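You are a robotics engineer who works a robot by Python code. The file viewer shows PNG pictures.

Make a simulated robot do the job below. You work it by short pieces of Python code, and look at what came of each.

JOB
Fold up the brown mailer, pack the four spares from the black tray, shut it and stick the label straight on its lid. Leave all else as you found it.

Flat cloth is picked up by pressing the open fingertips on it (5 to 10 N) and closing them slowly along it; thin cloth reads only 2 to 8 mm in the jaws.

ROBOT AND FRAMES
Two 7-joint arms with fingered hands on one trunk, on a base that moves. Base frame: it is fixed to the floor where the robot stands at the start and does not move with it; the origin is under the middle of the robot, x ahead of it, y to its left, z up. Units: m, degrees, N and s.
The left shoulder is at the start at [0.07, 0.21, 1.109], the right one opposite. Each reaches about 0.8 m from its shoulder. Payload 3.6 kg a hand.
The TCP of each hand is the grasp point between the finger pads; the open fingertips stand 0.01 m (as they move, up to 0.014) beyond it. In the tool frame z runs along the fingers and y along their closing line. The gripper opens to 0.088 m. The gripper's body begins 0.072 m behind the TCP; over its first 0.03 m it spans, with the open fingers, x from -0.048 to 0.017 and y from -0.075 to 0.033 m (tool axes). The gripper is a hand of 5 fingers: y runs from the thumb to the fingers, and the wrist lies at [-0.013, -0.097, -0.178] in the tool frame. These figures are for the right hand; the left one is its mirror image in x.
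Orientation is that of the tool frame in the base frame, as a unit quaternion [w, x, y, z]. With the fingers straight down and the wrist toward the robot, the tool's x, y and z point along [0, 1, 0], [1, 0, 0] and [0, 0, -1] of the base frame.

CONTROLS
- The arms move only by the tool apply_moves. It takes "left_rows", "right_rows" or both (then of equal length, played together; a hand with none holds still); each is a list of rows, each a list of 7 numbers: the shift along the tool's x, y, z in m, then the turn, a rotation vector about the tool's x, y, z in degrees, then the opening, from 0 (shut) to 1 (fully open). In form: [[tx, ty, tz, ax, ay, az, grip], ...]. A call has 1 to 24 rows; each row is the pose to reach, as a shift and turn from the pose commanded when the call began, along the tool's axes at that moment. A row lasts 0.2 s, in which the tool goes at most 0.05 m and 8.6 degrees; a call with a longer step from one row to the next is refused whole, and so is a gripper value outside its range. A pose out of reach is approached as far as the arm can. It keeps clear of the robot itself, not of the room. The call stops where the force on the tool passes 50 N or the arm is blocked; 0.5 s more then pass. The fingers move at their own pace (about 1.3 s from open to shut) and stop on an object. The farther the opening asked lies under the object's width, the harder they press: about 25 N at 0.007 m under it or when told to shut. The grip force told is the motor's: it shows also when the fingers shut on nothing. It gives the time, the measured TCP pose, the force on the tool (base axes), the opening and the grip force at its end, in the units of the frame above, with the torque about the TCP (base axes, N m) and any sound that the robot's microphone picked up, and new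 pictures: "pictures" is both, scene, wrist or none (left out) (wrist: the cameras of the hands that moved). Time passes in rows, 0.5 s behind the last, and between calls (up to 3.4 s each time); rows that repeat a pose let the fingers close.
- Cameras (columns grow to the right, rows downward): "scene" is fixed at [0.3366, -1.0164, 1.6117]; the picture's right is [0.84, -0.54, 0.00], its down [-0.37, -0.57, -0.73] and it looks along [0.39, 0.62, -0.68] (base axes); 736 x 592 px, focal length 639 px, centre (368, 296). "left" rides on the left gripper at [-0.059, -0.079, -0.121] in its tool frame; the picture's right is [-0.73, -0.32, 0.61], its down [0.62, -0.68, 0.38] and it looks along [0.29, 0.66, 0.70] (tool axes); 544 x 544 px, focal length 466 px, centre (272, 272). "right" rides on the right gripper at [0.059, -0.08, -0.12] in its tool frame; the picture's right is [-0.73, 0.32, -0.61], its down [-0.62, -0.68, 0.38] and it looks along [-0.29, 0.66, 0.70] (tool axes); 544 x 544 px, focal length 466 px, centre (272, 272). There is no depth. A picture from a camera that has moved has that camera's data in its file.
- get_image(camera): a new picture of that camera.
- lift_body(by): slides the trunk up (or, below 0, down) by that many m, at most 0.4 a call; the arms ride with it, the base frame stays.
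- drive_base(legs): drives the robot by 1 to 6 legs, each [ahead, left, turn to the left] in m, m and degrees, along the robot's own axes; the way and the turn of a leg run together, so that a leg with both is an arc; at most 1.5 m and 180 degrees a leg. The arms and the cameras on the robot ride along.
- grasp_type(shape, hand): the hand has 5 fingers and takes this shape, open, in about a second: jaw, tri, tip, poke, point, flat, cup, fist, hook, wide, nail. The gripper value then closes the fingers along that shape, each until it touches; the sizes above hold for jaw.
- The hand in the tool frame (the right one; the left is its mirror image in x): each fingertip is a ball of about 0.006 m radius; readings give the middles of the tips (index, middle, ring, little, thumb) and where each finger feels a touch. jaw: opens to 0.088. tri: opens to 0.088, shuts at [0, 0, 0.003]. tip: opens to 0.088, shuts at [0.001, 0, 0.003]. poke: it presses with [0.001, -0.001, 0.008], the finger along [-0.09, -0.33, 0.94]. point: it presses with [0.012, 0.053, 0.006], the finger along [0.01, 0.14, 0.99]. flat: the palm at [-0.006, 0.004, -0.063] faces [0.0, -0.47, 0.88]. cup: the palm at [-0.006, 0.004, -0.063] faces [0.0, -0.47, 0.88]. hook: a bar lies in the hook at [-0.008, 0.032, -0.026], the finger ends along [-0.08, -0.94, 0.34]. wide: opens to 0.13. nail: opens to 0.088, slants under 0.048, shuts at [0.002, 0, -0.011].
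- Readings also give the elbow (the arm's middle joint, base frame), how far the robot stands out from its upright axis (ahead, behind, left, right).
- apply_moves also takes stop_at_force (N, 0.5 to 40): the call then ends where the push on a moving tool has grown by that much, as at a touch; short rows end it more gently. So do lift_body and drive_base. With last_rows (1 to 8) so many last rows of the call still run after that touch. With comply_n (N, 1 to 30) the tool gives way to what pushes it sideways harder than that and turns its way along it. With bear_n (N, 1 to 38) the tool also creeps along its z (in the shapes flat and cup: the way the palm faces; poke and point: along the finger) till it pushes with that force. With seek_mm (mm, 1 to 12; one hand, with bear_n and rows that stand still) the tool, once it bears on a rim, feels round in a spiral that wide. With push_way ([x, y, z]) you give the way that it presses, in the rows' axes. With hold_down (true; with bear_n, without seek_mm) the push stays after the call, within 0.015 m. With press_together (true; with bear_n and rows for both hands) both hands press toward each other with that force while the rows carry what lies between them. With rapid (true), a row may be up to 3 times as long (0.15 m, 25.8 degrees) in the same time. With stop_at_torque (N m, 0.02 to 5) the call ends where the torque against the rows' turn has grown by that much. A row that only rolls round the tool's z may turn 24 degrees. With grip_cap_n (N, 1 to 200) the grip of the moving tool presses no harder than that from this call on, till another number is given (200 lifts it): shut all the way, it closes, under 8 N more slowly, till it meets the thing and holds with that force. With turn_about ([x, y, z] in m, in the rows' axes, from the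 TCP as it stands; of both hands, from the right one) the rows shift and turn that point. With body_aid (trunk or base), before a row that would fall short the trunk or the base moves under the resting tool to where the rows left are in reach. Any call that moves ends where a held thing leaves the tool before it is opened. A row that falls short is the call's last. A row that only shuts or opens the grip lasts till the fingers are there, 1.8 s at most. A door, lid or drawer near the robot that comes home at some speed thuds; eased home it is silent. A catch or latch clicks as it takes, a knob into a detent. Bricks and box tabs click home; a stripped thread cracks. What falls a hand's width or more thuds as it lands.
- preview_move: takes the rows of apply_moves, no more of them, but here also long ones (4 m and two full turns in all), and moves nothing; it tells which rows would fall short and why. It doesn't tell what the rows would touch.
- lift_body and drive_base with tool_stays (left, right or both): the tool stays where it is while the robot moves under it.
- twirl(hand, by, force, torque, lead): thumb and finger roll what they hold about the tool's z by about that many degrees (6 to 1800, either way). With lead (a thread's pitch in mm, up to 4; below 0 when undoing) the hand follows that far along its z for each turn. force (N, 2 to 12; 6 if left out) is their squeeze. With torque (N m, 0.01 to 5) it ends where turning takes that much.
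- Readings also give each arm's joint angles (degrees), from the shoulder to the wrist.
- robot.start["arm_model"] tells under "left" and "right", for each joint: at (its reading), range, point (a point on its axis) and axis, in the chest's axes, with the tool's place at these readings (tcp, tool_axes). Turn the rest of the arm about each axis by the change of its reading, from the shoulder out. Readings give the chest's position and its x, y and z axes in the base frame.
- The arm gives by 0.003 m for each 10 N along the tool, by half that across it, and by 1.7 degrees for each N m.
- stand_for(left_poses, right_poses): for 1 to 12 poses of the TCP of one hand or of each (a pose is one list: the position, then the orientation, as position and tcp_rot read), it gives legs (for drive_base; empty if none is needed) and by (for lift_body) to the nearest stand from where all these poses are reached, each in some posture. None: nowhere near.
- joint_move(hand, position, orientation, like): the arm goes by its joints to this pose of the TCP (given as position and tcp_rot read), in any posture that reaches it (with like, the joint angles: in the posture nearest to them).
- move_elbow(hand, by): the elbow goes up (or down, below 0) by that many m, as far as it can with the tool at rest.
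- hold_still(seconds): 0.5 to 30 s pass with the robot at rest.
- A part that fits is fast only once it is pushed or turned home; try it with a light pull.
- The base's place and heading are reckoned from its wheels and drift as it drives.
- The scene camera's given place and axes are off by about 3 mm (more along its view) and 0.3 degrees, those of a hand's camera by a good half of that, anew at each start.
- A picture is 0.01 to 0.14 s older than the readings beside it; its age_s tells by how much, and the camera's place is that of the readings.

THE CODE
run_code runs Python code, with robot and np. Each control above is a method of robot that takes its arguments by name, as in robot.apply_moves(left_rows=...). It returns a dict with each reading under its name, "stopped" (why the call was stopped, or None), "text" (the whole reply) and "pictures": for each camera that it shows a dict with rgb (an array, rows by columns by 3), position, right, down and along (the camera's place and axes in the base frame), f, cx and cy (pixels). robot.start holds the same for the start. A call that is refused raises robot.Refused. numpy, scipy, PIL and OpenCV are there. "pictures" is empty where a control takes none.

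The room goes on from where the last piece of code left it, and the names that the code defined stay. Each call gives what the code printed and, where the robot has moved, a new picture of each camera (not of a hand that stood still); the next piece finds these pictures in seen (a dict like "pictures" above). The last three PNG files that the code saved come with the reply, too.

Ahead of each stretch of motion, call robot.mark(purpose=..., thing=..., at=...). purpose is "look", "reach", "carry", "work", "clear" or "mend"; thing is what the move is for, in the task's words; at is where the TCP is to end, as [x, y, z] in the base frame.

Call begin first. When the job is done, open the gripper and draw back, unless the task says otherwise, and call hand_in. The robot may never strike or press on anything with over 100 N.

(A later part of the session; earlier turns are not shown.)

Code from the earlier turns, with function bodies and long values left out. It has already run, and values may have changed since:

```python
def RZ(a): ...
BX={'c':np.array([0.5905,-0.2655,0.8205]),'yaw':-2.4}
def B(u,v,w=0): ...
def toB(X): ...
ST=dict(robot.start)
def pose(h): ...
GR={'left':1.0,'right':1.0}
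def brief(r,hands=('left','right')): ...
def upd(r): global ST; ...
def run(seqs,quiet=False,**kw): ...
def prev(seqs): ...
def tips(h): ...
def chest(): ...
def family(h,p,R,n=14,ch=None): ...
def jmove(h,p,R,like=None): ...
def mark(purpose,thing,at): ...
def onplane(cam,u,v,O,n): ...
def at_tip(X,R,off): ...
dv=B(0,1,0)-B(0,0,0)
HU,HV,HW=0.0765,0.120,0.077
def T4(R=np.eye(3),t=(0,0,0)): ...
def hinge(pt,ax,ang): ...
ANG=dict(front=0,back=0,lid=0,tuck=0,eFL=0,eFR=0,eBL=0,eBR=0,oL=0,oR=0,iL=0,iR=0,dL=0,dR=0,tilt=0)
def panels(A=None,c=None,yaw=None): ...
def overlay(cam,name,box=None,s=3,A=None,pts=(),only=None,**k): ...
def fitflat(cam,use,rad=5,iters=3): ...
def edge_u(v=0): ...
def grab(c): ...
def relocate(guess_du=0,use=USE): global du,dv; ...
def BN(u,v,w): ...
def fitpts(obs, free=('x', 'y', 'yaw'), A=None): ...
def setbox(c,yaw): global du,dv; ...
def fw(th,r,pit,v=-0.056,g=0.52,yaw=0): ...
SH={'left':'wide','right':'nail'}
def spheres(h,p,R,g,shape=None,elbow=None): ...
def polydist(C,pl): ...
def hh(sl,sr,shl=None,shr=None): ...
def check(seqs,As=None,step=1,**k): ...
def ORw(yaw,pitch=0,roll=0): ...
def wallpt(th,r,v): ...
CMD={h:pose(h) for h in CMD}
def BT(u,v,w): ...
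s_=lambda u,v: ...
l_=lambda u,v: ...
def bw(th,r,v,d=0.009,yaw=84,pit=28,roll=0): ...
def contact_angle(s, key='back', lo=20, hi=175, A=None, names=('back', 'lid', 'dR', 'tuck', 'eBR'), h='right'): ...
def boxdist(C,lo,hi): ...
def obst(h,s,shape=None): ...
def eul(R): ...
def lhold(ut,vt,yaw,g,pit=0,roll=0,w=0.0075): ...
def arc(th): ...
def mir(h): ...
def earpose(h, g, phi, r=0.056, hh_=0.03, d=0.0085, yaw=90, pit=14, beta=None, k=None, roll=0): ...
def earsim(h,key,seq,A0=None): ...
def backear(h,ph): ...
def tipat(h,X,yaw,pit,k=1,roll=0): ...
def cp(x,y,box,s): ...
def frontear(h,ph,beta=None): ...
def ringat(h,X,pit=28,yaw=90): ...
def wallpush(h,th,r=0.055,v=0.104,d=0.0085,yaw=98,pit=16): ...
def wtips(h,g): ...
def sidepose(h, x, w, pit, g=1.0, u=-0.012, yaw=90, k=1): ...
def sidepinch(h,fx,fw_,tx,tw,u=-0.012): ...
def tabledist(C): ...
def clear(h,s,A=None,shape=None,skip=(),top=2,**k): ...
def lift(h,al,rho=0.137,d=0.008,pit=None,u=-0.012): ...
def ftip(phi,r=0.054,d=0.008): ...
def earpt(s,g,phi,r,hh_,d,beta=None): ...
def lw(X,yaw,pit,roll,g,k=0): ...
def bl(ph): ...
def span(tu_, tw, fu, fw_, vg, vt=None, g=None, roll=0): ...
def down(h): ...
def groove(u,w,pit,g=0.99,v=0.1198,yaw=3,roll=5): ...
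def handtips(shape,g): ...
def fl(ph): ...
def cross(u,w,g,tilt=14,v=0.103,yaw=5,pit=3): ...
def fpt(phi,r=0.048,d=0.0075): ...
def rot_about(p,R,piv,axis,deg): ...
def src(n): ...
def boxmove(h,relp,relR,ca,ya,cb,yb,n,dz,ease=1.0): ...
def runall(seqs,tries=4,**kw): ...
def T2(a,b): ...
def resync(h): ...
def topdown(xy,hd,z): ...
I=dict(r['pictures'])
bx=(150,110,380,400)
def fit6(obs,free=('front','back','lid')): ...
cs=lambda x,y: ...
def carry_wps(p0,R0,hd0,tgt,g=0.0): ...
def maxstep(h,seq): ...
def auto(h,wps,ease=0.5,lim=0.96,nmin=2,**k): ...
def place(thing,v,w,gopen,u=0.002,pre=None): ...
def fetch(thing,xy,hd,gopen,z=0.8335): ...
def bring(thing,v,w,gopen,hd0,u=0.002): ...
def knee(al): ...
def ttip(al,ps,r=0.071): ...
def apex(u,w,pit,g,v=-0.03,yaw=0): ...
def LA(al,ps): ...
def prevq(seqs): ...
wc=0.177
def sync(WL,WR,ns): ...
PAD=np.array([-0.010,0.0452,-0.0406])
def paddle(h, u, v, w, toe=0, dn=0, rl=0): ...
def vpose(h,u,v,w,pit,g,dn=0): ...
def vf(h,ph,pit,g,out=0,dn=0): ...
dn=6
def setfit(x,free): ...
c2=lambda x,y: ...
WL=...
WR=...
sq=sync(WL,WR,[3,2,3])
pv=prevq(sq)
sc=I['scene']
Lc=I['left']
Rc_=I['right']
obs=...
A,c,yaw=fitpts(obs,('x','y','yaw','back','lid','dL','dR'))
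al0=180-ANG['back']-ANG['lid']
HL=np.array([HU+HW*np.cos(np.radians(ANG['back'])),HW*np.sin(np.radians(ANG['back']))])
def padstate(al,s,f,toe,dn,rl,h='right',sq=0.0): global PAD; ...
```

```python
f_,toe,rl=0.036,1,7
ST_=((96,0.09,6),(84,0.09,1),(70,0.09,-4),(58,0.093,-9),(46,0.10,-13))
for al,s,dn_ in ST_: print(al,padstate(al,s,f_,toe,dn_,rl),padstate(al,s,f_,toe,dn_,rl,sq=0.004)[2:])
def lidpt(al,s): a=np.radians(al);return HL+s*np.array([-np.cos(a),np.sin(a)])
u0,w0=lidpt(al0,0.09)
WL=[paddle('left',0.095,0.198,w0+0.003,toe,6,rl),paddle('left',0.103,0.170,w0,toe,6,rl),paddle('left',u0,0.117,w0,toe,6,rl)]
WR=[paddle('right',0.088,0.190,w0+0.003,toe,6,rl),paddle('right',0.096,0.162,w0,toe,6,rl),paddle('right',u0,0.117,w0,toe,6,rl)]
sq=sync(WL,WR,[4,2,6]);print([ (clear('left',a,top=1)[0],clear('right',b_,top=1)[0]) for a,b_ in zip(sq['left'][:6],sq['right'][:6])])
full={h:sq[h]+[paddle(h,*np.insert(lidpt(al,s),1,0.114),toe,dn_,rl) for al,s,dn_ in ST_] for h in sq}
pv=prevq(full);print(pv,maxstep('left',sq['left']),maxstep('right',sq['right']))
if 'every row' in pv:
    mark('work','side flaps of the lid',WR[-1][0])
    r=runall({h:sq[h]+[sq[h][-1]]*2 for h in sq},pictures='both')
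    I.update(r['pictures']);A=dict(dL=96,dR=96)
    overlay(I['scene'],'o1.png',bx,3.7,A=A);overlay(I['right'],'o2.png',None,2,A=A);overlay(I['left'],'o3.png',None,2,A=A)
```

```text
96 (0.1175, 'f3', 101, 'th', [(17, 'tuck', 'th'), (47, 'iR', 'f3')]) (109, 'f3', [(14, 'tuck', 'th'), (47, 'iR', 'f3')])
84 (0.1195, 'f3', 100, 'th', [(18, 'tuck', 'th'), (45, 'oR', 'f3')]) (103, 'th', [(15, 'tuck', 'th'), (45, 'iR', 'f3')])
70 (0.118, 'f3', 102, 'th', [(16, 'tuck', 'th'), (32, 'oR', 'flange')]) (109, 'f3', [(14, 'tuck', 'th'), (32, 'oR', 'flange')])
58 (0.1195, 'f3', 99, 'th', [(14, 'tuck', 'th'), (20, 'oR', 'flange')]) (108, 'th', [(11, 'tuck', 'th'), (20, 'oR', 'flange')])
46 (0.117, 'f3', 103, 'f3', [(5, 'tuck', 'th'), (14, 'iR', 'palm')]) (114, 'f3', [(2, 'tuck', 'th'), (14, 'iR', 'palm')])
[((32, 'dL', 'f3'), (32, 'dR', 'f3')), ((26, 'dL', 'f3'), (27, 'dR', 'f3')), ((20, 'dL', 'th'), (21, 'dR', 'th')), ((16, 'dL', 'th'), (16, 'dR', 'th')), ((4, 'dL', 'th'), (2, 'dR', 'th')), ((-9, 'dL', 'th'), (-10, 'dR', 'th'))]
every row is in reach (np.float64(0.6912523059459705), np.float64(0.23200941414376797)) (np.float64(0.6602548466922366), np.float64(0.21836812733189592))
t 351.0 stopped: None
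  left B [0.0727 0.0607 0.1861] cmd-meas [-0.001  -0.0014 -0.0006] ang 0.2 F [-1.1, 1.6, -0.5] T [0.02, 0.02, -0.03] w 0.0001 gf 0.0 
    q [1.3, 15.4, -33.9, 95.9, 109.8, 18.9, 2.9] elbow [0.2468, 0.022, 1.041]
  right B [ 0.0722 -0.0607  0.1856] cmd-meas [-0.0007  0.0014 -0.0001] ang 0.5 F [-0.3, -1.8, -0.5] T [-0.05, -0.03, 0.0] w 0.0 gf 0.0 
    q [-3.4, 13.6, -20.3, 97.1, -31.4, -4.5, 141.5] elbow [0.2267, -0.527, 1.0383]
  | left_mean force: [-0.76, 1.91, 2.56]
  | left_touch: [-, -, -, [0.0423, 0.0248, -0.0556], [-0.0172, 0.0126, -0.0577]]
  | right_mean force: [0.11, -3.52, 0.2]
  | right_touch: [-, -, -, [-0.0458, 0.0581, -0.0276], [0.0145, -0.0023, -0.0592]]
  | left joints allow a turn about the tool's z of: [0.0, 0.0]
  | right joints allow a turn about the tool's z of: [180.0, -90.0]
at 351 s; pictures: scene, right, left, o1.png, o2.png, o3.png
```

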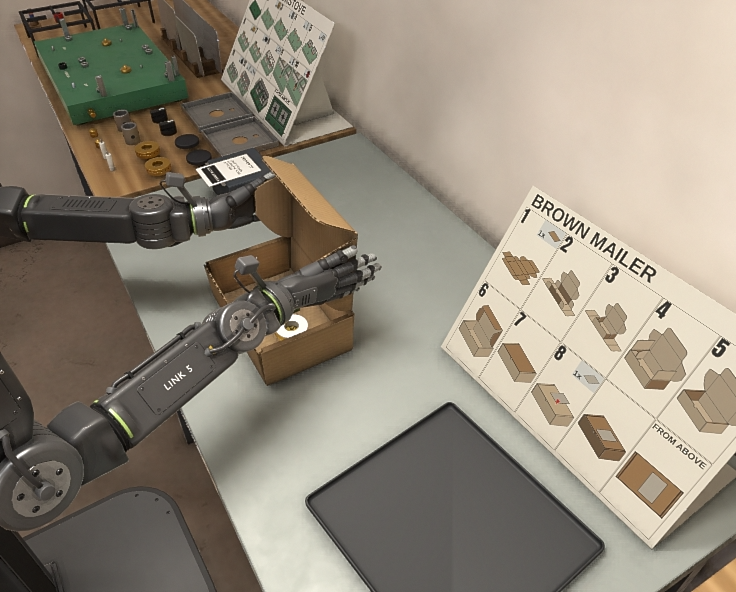

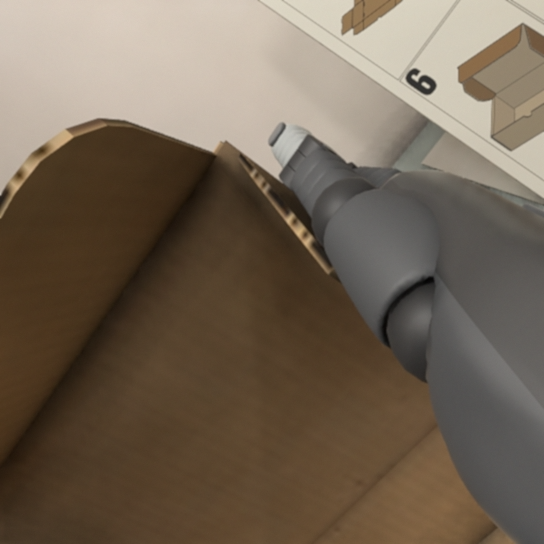

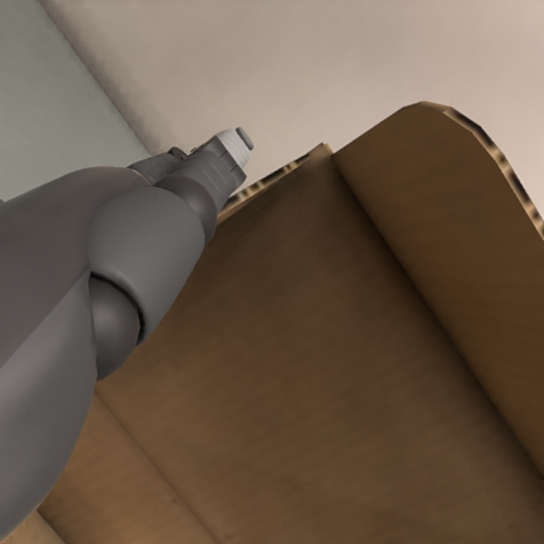

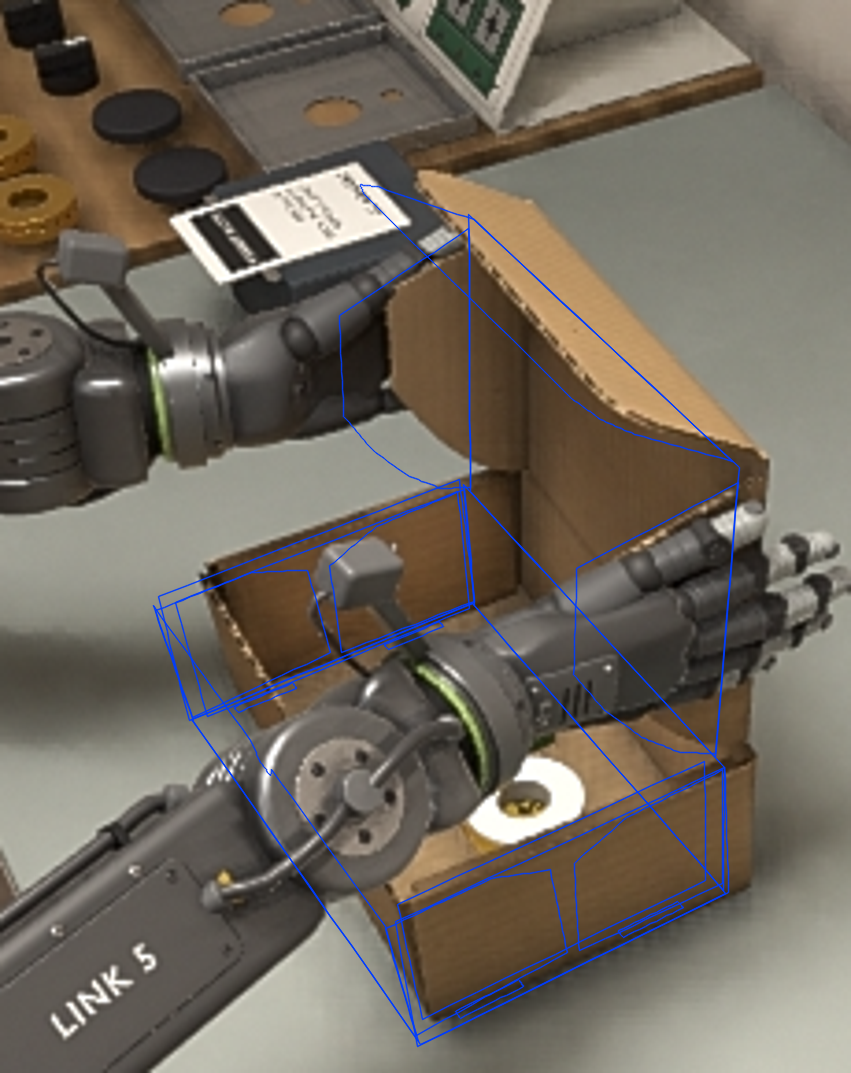

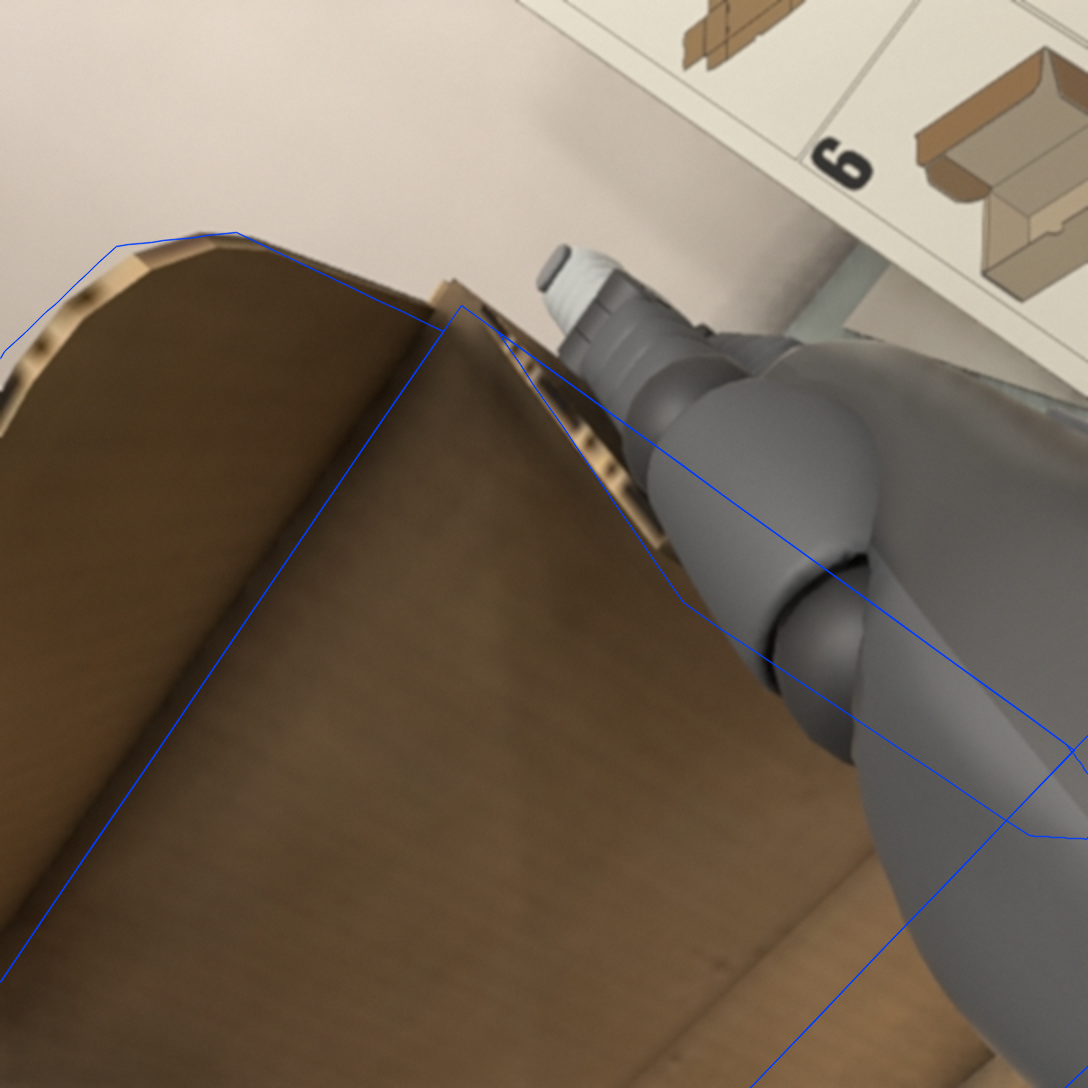

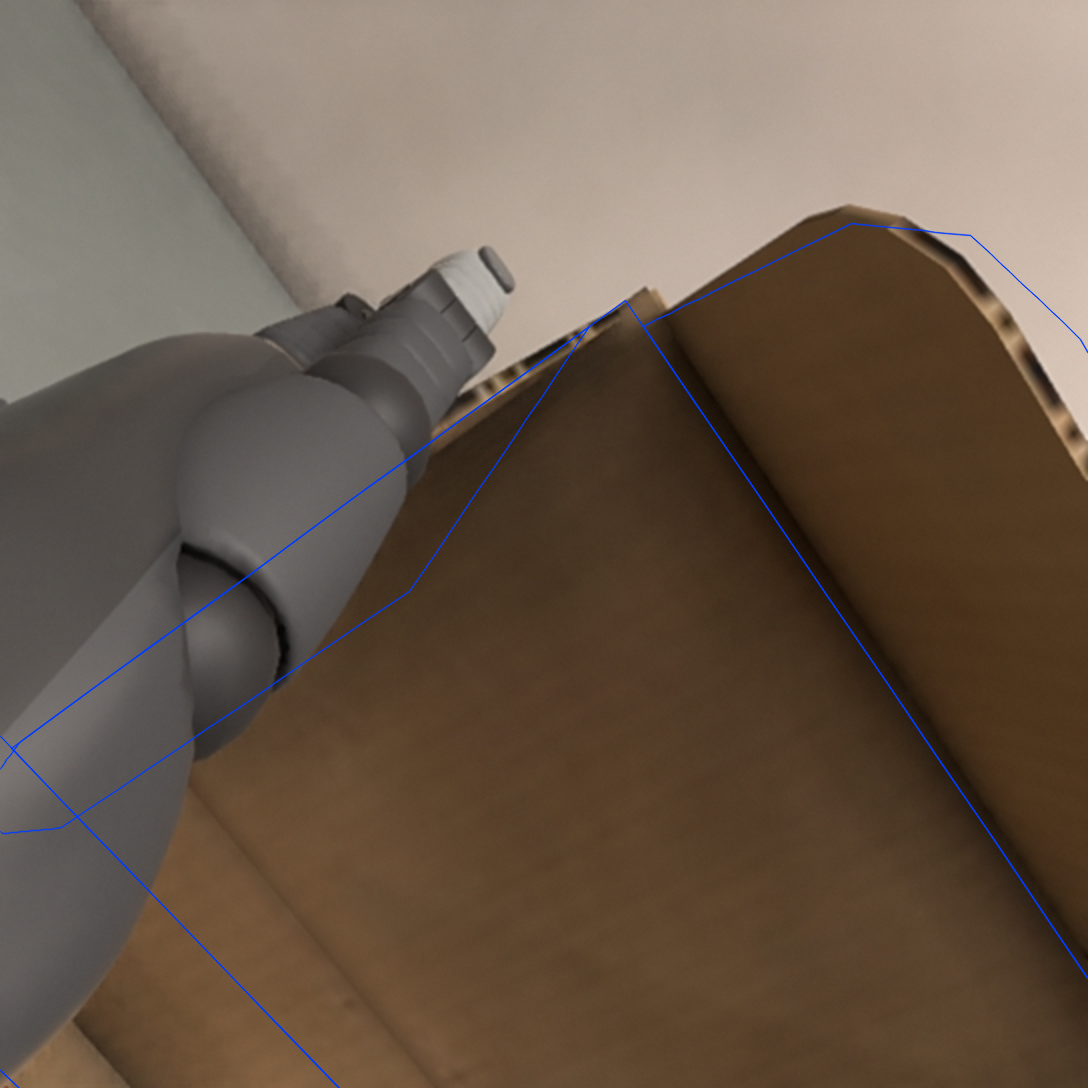

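```python
sc=I['scene'];Lc=I['left'];Rc_=I['right']
obs=[(sc,'oR',0,*cs(432,1017)),(sc,'oR',3,*cs(749,880)),(sc,'oR',1,*cs(409,908)),(sc,'oR',2,*cs(752,757)),(sc,'front',6,*cs(203,571)),(sc,'oL',2,*cs(515,468)),(sc,'lid',1,*cs(766,458)),(sc,'lid',2,*cs(528,203)),
(Lc,'lid',2,325,146),(Rc_,'lid',1,225,142),(Rc_,'dR',5,331,272),(sc,'dL',5,*cs(388,297))]
x=fit6(obs,('lid','dL','dR'))
Bsave=(BX['c'].copy(),BX['yaw']);print(toB(x[:3]))
for h in ('left','right'):
    p,R=pose(h);print(h,[toB(x_).round(3).tolist() for x_ in tips(h)])
```

```text
[ 0.6323 -0.2736  0.8198 -2.9337 -0.4184 -1.0728 -4.499  95.8543 91.0534] res [ 0.3  1.   1.2  0.5 -0.2 -3.  -1.4  0.1  0.4  1.5 -0.4 -1.6 -1.2  0.1 -1.2 -1.  -1.  -0.8  1.2 -1.2 -0.1 -0.1  0.6 -0.7]
[ 0.0212  0.0033 -0.0007]
left [[0.126, 0.126, 0.183], [0.133, 0.125, 0.163], [0.123, 0.121, 0.145], [0.101, 0.117, 0.129], [0.091, 0.123, 0.206]]
right [[0.125, -0.122, 0.182], [0.133, -0.125, 0.162], [0.122, -0.121, 0.145], [0.1, -0.115, 0.129], [0.09, -0.124, 0.21]]
at 351 s; pictures: none, as the robot has not moved
```

```python
setfit(x,('lid','dL','dR'));al0=180-ANG['back']-ANG['lid']
u0,w0=lidpt(al0,0.09)
FF={}
for h in ('left','right'):
    p,R=pose(h);root=toB(p+R@(np.array([-0.010,0.0212,-0.0586])*mir(h)));FF[h]=u0-root[0];print(h,root,FF[h])
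def pad2(h,al,s,v,toe,dn,rl,dw=0):
    global PAD
    f=FF[h];PAD=np.array([-0.010,0.026+0.8*f-0.0048,-0.065+0.6*f+0.0064]);u,w=lidpt(al,s)
    return paddle(h,u,v,w-dw,toe,dn,rl)
PATH=((al0,6,0.0),(86,-3,0.004),(76,-9,0.005),(65,-10,0.005),(55,-7,0.005),(46,-3,0.005))
for h in ('left','right'):
    for al,dn_,dw_ in PATH:
        st=pad2(h,al,0.09,0.1065,3,dn_,6,dw_);A={**LA(al,60),'dL':97,'dR':97}
        print(h,round(al),clear(h,st,A,skip=('dL','dR'),top=4),padstate(al,0.09,FF[h],3,dn_,6,h)[:4])
```

```text
left [0.0235 0.1178 0.1709] 0.06556761457327497
right [ 0.0411 -0.1194  0.1705] 0.04793257446737558
left 96 [(-4, 'lid', 'f1'), (25, 'tuck', 'th'), (47, 'iL', 'f3'), (48, 'oL', 'f3')] (0.11, 'f2', 113, 'f3')
left 86 [(-4, 'lid', 'f1'), (27, 'tuck', 'th'), (34, 'oL', 'flange'), (36, 'front', 'flange')] (0.1095, 'f2', 113, 'f3')
left 76 [(-4, 'lid', 'f1'), (19, 'oL', 'flange'), (20, 'front', 'flange'), (22, 'eFL', 'flange')] (0.11, 'f2', 110, 'f3')
left 65 [(-7, 'lid', 'f2'), (17, 'iL', 'palm'), (17, 'tuck', 'th'), (18, 'oL', 'palm')] (0.1125, 'f2', 108, 'f3')
left 55 [(-5, 'lid', 'f0'), (9, 'tuck', 'th'), (17, 'iL', 'palm'), (17, 'oL', 'palm')] (0.1125, 'f2', 104, 'f3')
left 46 [(-5, 'lid', 'th'), (3, 'tuck', 'th'), (14, 'iL', 'palm'), (16, 'oL', 'palm')] (0.109, 'f1', 108, 'f3')
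right 96 [(-8, 'lid', 'f2'), (16, 'tuck', 'th'), (47, 'back', 'f3'), (47, 'iR', 'f3')] (0.1175, 'f3', 96, 'th')
right 86 [(-8, 'lid', 'f2'), (19, 'tuck', 'th'), (33, 'oR', 'flange'), (34, 'front', 'flange')] (0.118, 'f3', 96, 'th')
right 76 [(-7, 'lid', 'f3'), (16, 'oR', 'flange'), (18, 'front', 'flange'), (18, 'iR', 'flange')] (0.119, 'f3', 95, 'th')
right 65 [(-4, 'lid', 'f0'), (13, 'tuck', 'th'), (14, 'front', 'flange'), (14, 'oR', 'flange')] (0.1145, 'f3', 103, 'f3')
right 55 [(-8, 'lid', 'f2'), (11, 'tuck', 'th'), (17, 'iR', 'palm'), (18, 'oR', 'palm')] (0.1135, 'f2', 108, 'f3')
right 46 [(-6, 'lid', 'th'), (6, 'tuck', 'th'), (15, 'iR', 'palm'), (17, 'oR', 'palm')] (0.1145, 'th', 107, 'f3')
at 351 s; pictures: none, as the robot has not moved
```

```python
VV={'left':0.104,'right':0.108}
def both(al,dn_,dw_,s=0.09): return {h:pad2(h,al,s,VV[h],3,dn_,6,dw_) for h in VV}
a=both(al0,6,0.0)
mark('work','lid of the mailer',a['right'][0])
sq=sync([a['left']],[a['right']],[3]);r=runall({h:sq[h]+[sq[h][-1]]*2 for h in sq},pictures='none')
Fs=(np.array(ST['left_mean force'])@dv-np.array(ST['right_mean force'])@dv)/2;print('squeeze',Fs)
if 5<Fs<16:
    Ws=[both(*p_) for p_ in PATH[1:4]]
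    sq=sync([w['left'] for w in Ws],[w['right'] for w in Ws],[3,3,3]);pv=prevq(sq);print(pv)
    if 'every row' in pv: r=runall(sq,pictures='both')
for c_ in ('scene','left','right'): I[c_]=grab(c_)
A={**LA(65,60),'dL':96,'dR':96}
overlay(I['scene'],'o1.png',bx,3.7,A=A);overlay(I['right'],'o2.png',None,2,A=A);overlay(I['left'],'o3.png',None,2,A=A)
```

```text
t 352.8 stopped: None
  left B [0.0415 0.0519 0.187 ] cmd-meas [-0.001  -0.0037  0.0005] ang 0.4 F [0.7, 5.7, -1.5] T [0.2, 0.01, 0.19] w 0.0001 gf 0.1 
    q [2.9, 18.7, -36.0, 96.3, 112.7, 14.6, 2.4] elbow [0.257, 0.0405, 1.0428]
  right B [ 0.0591 -0.0547  0.1863] cmd-meas [-0.0007  0.0034 -0.0006] ang 0.5 F [-0.9, -5.5, 0.5] T [-0.2, -0.03, -0.09] w 0.0 gf 0.0 
    q [-4.2, 9.4, -18.4, 97.0, -34.0, -5.3, 139.3] elbow [0.2221, -0.5044, 1.035]
  | left_mean force: [0.31, 5.29, -0.69]
  | left_touch: [-, -, [0.0271, 0.0739, -0.0219], [0.0472, 0.0649, -0.03], -]
  | right_mean force: [-0.34, -4.91, 0.03]
  | right_touch: [-, -, [-0.0269, 0.0603, -0.0342], [-0.0472, 0.0615, -0.0355], [0.0197, 0.0215, -0.0522]]
  | left joints allow a turn about the tool's z of: [0.0, -30.0]
  | right joints allow a turn about the tool's z of: [190.0, -20.0]
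squeeze 5.1099496615386695
every row is in reach
t 355.3 stopped: None
  left B [-0.0101  0.0529  0.1605] cmd-meas [-0.0014 -0.0046 -0.    ] ang 0.6 F [0.9, 7.5, 2.9] T [0.33, -0.12, 0.34] w 0.0001 gf 0.0 
    q [5.1, 23.9, -51.3, 84.9, 59.0, 39.4, 54.7] elbow [0.2609, 0.0603, 1.0546]
  right B [ 0.007  -0.0553  0.1655] cmd-meas [-0.0008  0.004  -0.0019] ang 1.0 F [1.1, -8.5, 4.0] T [-0.54, -0.24, -0.16] w 0.0 gf 0.0 
    q [-12.1, -4.6, -4.4, 87.3, -29.7, 27.7, 115.4] elbow [0.1845, -0.4352, 1.0347]
  | left_touch: [[-0.0095, 0.0791, -0.0174], -, [0.0268, 0.083, -0.0194], [0.0484, 0.0608, -0.0255], -]
  | right_touch: [-, -, -, [-0.0458, 0.0596, -0.0301], [0.0193, -0.0004, -0.0565]]
  | left joints allow a turn about the tool's z of: [60.0, -30.0]
  | right joints allow a turn about the tool's z of: [90.0, -60.0]
at 355 s; pictures: scene, right, left, o1.png, o2.png, o3.png
```

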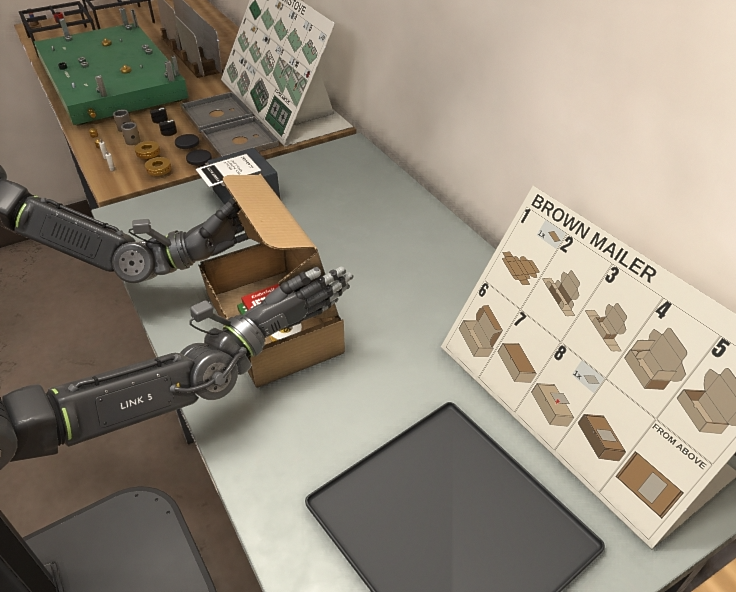

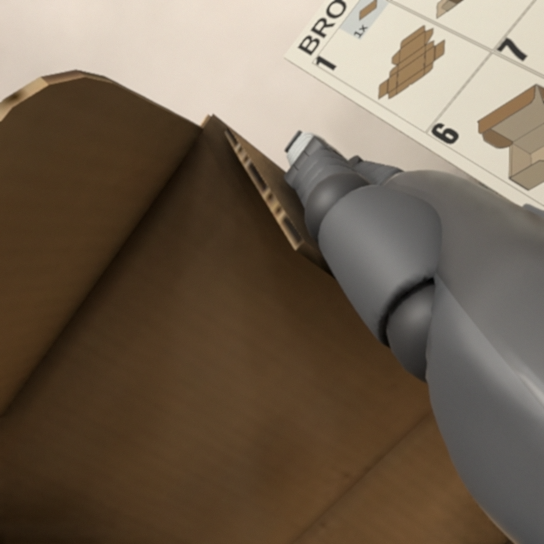

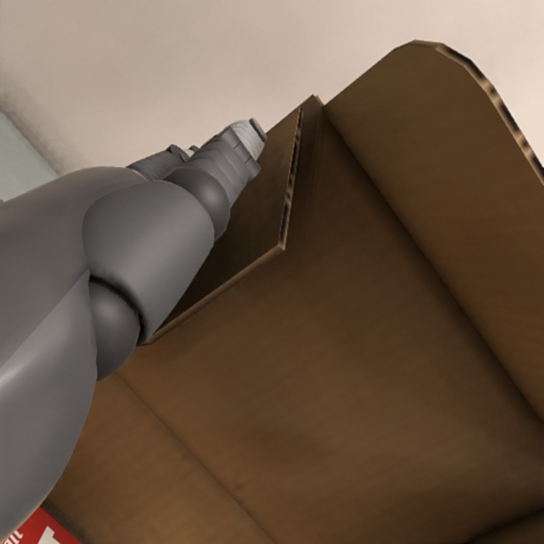

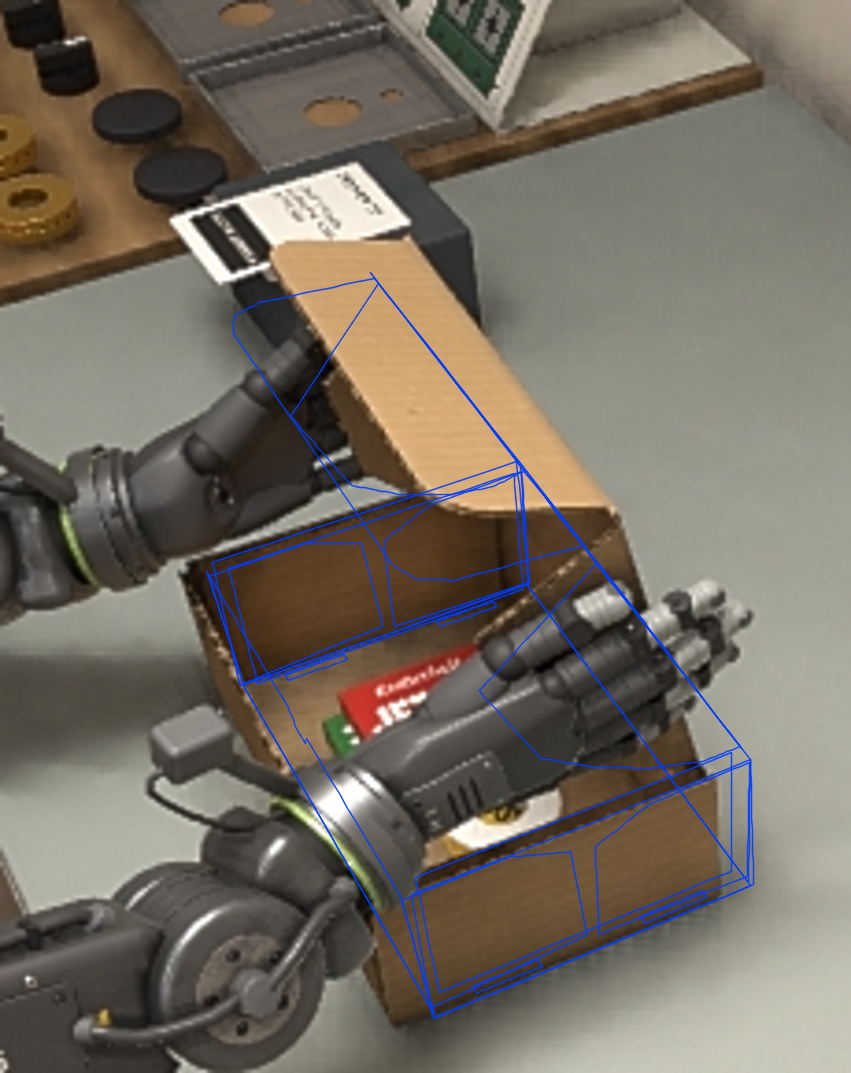

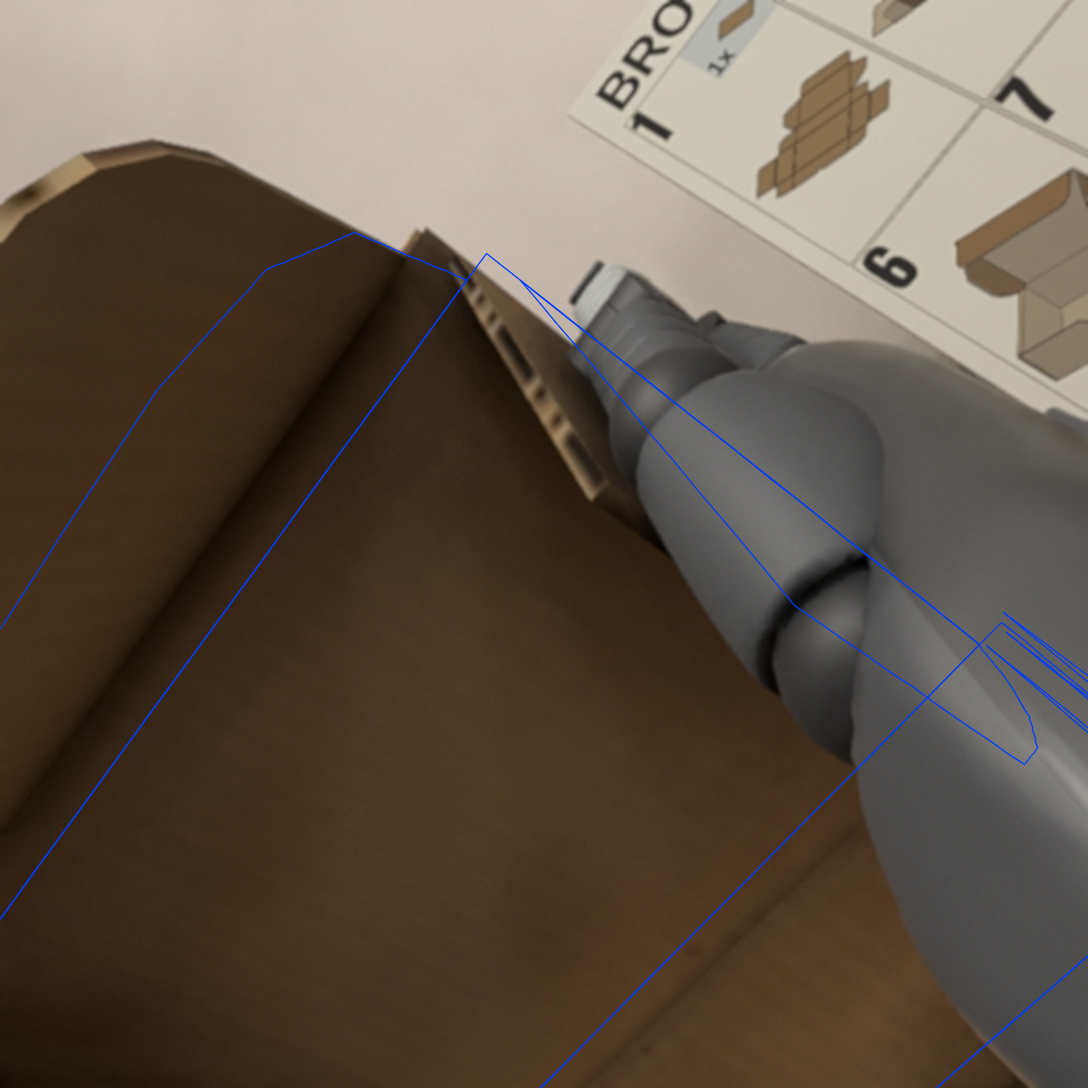

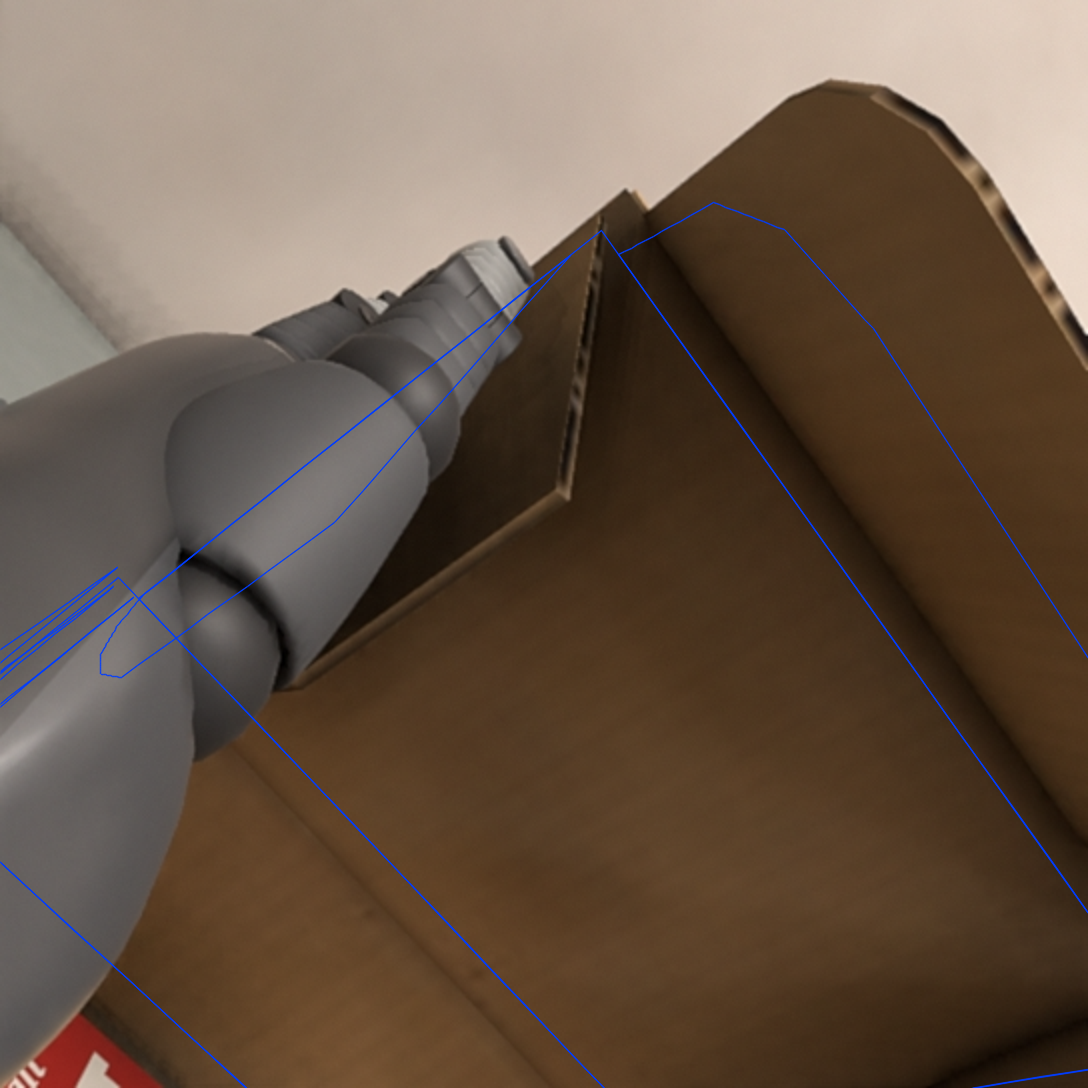

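```python
sc=I['scene'];Lc=I['left'];Rc_=I['right']
obs=[(sc,'oR',0,*cs(394,1023)),(sc,'oR',3,*cs(716,895)),(sc,'oR',2,*cs(715,777)),(sc,'front',6,*cs(182,573)),(sc,'oL',2,*cs(500,470)),(sc,'lid',1,*cs(616,512)),(sc,'lid',2,*cs(408,241)),
(Lc,'lid',2,314,96),(Lc,'dL',5,282,248),(Lc,'dL',4,150,343),(Rc_,'lid',1,212,116),(Rc_,'dR',5,298,246)]
ANG.update(LA(78,60),dL=118,dR=100)
x=fit6(obs[:4]+obs[5:],('lid','dL','dR'))
print(toB(x[:3]));setfit(x,('lid','dL','dR'));al1=180-ANG['back']-ANG['lid'];print(al1)
def lidco(X):
    b_=toB(X);a=np.radians(al1);d=b_[[0,2]]-HL;return np.round([d@[-np.cos(a),np.sin(a)],d@[-np.sin(a),-np.cos(a)],b_[1]],3).tolist()
for h in ('left','right'): print(h,[lidco(x_) for x_ in tips(h)])
overlay(sc,'o1.png',bx,3.7)
```

```text
[  0.6164  -0.2707   0.8215  -3.8558  -0.4729   0.199   14.1799 115.0902  96.476 ] res [-1.1  0.9  0.3  0.1 -0.7 -2.1 -1.8  0.6  0.7 -0.4 -1.4 -0.8 -2.  -1.5 -1.   0.4  1.1 -0.9  1.5 -2.5  0.3  0.2]
[-0.0161  0.0021  0.001 ]
77.69803793409572
left [[0.1, -0.0, 0.117], [0.081, -0.008, 0.114], [0.062, 0.0, 0.115], [0.044, 0.022, 0.106], [0.126, 0.038, 0.112]]
right [[0.1, -0.021, -0.119], [0.081, -0.03, -0.118], [0.063, -0.021, -0.115], [0.046, 0.001, -0.112], [0.12, 0.015, -0.12]]
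at 355 s; pictures: o1.png
```

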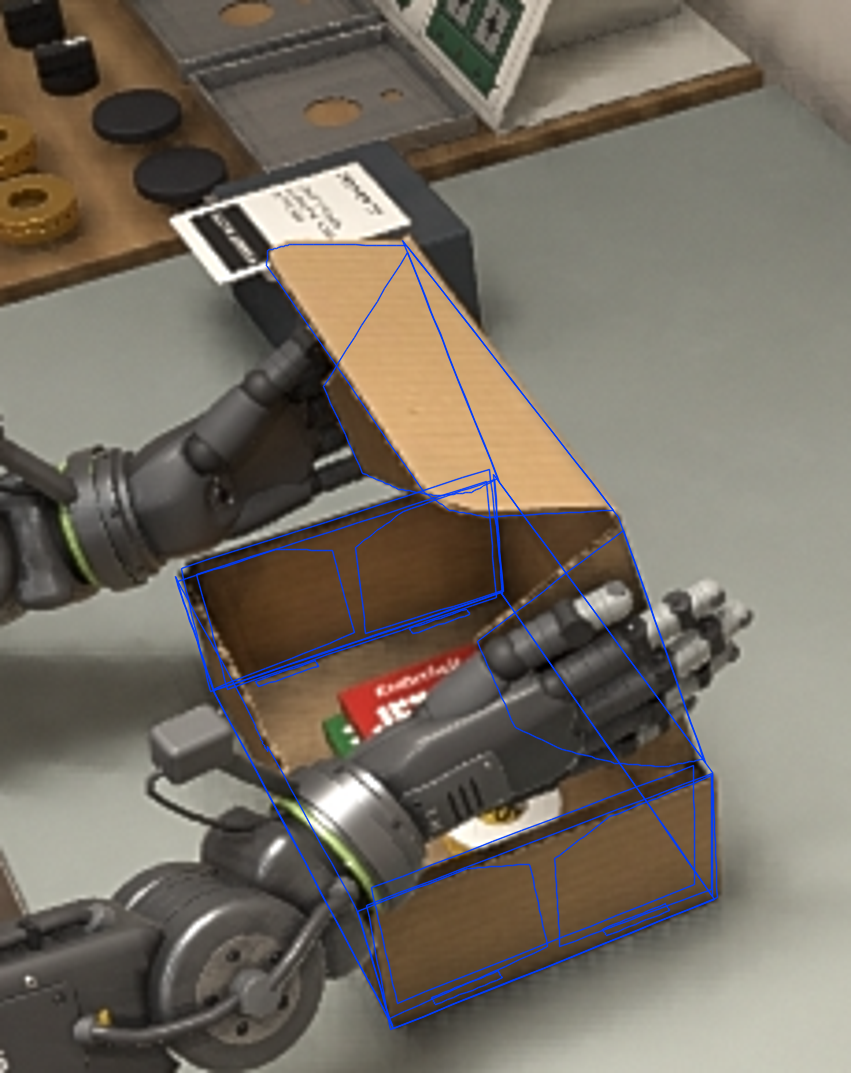

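```python
def lid2B(al,s,d,v): a=np.radians(al);uw=HL+s*np.array([-np.cos(a),np.sin(a)])+d*np.array([-np.sin(a),-np.cos(a)]);return B(uw[0],v,uw[1])
REF={h:CMD[h][1].T@(lid2B(al1,0.081,0,(1 if h=='left' else -1)*0.111)-pose(h)[0]) for h in VV}
print(REF,{h:toB(CMD[h][0]+CMD[h][1]@REF[h]) for h in VV})
def pad3(h,al,v,toe,dn,rl,dw=0,s=0.081):
    sg=1 if h=='left' else -1;R=paddle(h,0,0,0,toe,dn,rl)[1]
    return (at_tip(lid2B(al,s,0,sg*v)-[0,0,dw],R,REF[h]),R,1.0)
PL=[(76,0.104,9,-10,2,0.004),(66,0.103,12,-9,1,0.005),(56,0.103,12,-6,1,0.005),(47,0.103,12,-2,2,0.004)]
PR=[(76,0.105,5,-10,6,0.004),(66,0.105,7,-9,6,0.005),(56,0.105,8,-6,6,0.005),(47,0.105,9,-2,6,0.004)]
for h,PP in (('left',PL),('right',PR)):
    for p_ in PP:
        st=pad3(h,*p_);print(h,p_[0],clear(h,st,{**LA(p_[0],60),'dL':92,'dR':92},top=5))
sq=sync([pad3('left',*p_) for p_ in PL],[pad3('right',*p_) for p_ in PR],[2,3,3,3]);pv=prevq(sq);print(pv)
if 'every row' in pv:
    mark('work','lid of the mailer',sq['right'][-1][0])
    r=runall(sq,pictures='both');I.update(r['pictures'])
    A={**LA(48,60),'dL':96,'dR':96}
    overlay(I['scene'],'o1.png',bx,3.7,A=A);overlay(I['right'],'o2.png',None,2,A=A);overlay(I['left'],'o3.png',None,2,A=A)
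```

```text
{'left': array([ 0.0081,  0.0802, -0.0188]), 'right': array([-0.0099,  0.06  , -0.0269])} {'left': array([0.0607, 0.1063, 0.1561]), 'right': array([ 0.0607, -0.1071,  0.1542])}
left 76 [(-9, 'dL', 'f3'), (-7, 'lid', 'f0'), (10, 'front', 'flange'), (10, 'oL', 'flange'), (13, 'eFL', 'flange')]
left 66 [(-9, 'dL', 'th'), (-5, 'lid', 'f0'), (10, 'oL', 'palm'), (13, 'iL', 'palm'), (15, 'eFL', 'palm')]
left 56 [(-8, 'dL', 'f3'), (-3, 'lid', 'f0'), (9, 'oL', 'palm'), (11, 'iL', 'palm'), (12, 'front', 'palm')]
left 47 [(-8, 'dL', 'f0'), (-8, 'lid', 'f0'), (9, 'iL', 'f3'), (9, 'oL', 'palm'), (9, 'tuck', 'th')]
right 76 [(-11, 'dR', 'th'), (-6, 'lid', 'f3'), (5, 'oR', 'flange'), (7, 'front', 'flange'), (8, 'iR', 'flange')]
right 66 [(-12, 'dR', 'th'), (-4, 'lid', 'f0'), (7, 'oR', 'flange'), (8, 'front', 'flange'), (10, 'eFR', 'flange')]
right 56 [(-9, 'dR', 'th'), (-7, 'lid', 'f2'), (11, 'oR', 'palm'), (13, 'iR', 'palm'), (15, 'front', 'flange')]
right 47 [(-9, 'dR', 'f3'), (-5, 'lid', 'th'), (11, 'iR', 'f3'), (11, 'oR', 'palm'), (14, 'front', 'palm')]
every row is in reach
t 358.2 stopped: None
  left B [-0.0398  0.0575  0.1408] cmd-meas [-0.0018 -0.005  -0.001 ] ang 1.2 F [1.9, 9.6, 4.5] T [0.34, -0.3, 0.52] w 0.0807 gf 0.1 
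    q [1.6, 33.3, -53.1, 93.6, 59.8, 30.3, 55.4] elbow [0.2454, 0.1085, 1.071]
  right B [-0.0158 -0.058   0.1465] cmd-meas [-0.001   0.0037 -0.0005] ang 0.9 F [-0.2, -9.1, 0.5] T [-0.23, -0.02, -0.37] w 0.0 gf 0.1 
    q [-18.3, 4.4, -11.4, 94.4, -24.3, 20.1, 118.5] elbow [0.1502, -0.4824, 1.0417]
  | left_touch: [[-0.0096, 0.0773, -0.018], [0.0091, 0.084, -0.0149], [0.0281, 0.0802, -0.0161], -, -]
  | right_touch: [[0.0091, 0.0591, -0.0302], -, [-0.0269, 0.0758, -0.026], [-0.0492, 0.0582, -0.0225], [0.0336, 0.0462, -0.0349]]
  | left joints allow a turn about the tool's z of: [70.0, -20.0]
  | right joints allow a turn about the tool's z of: [90.0, -70.0]
at 358 s; pictures: scene, right, left, o1.png, o2.png, o3.png
```

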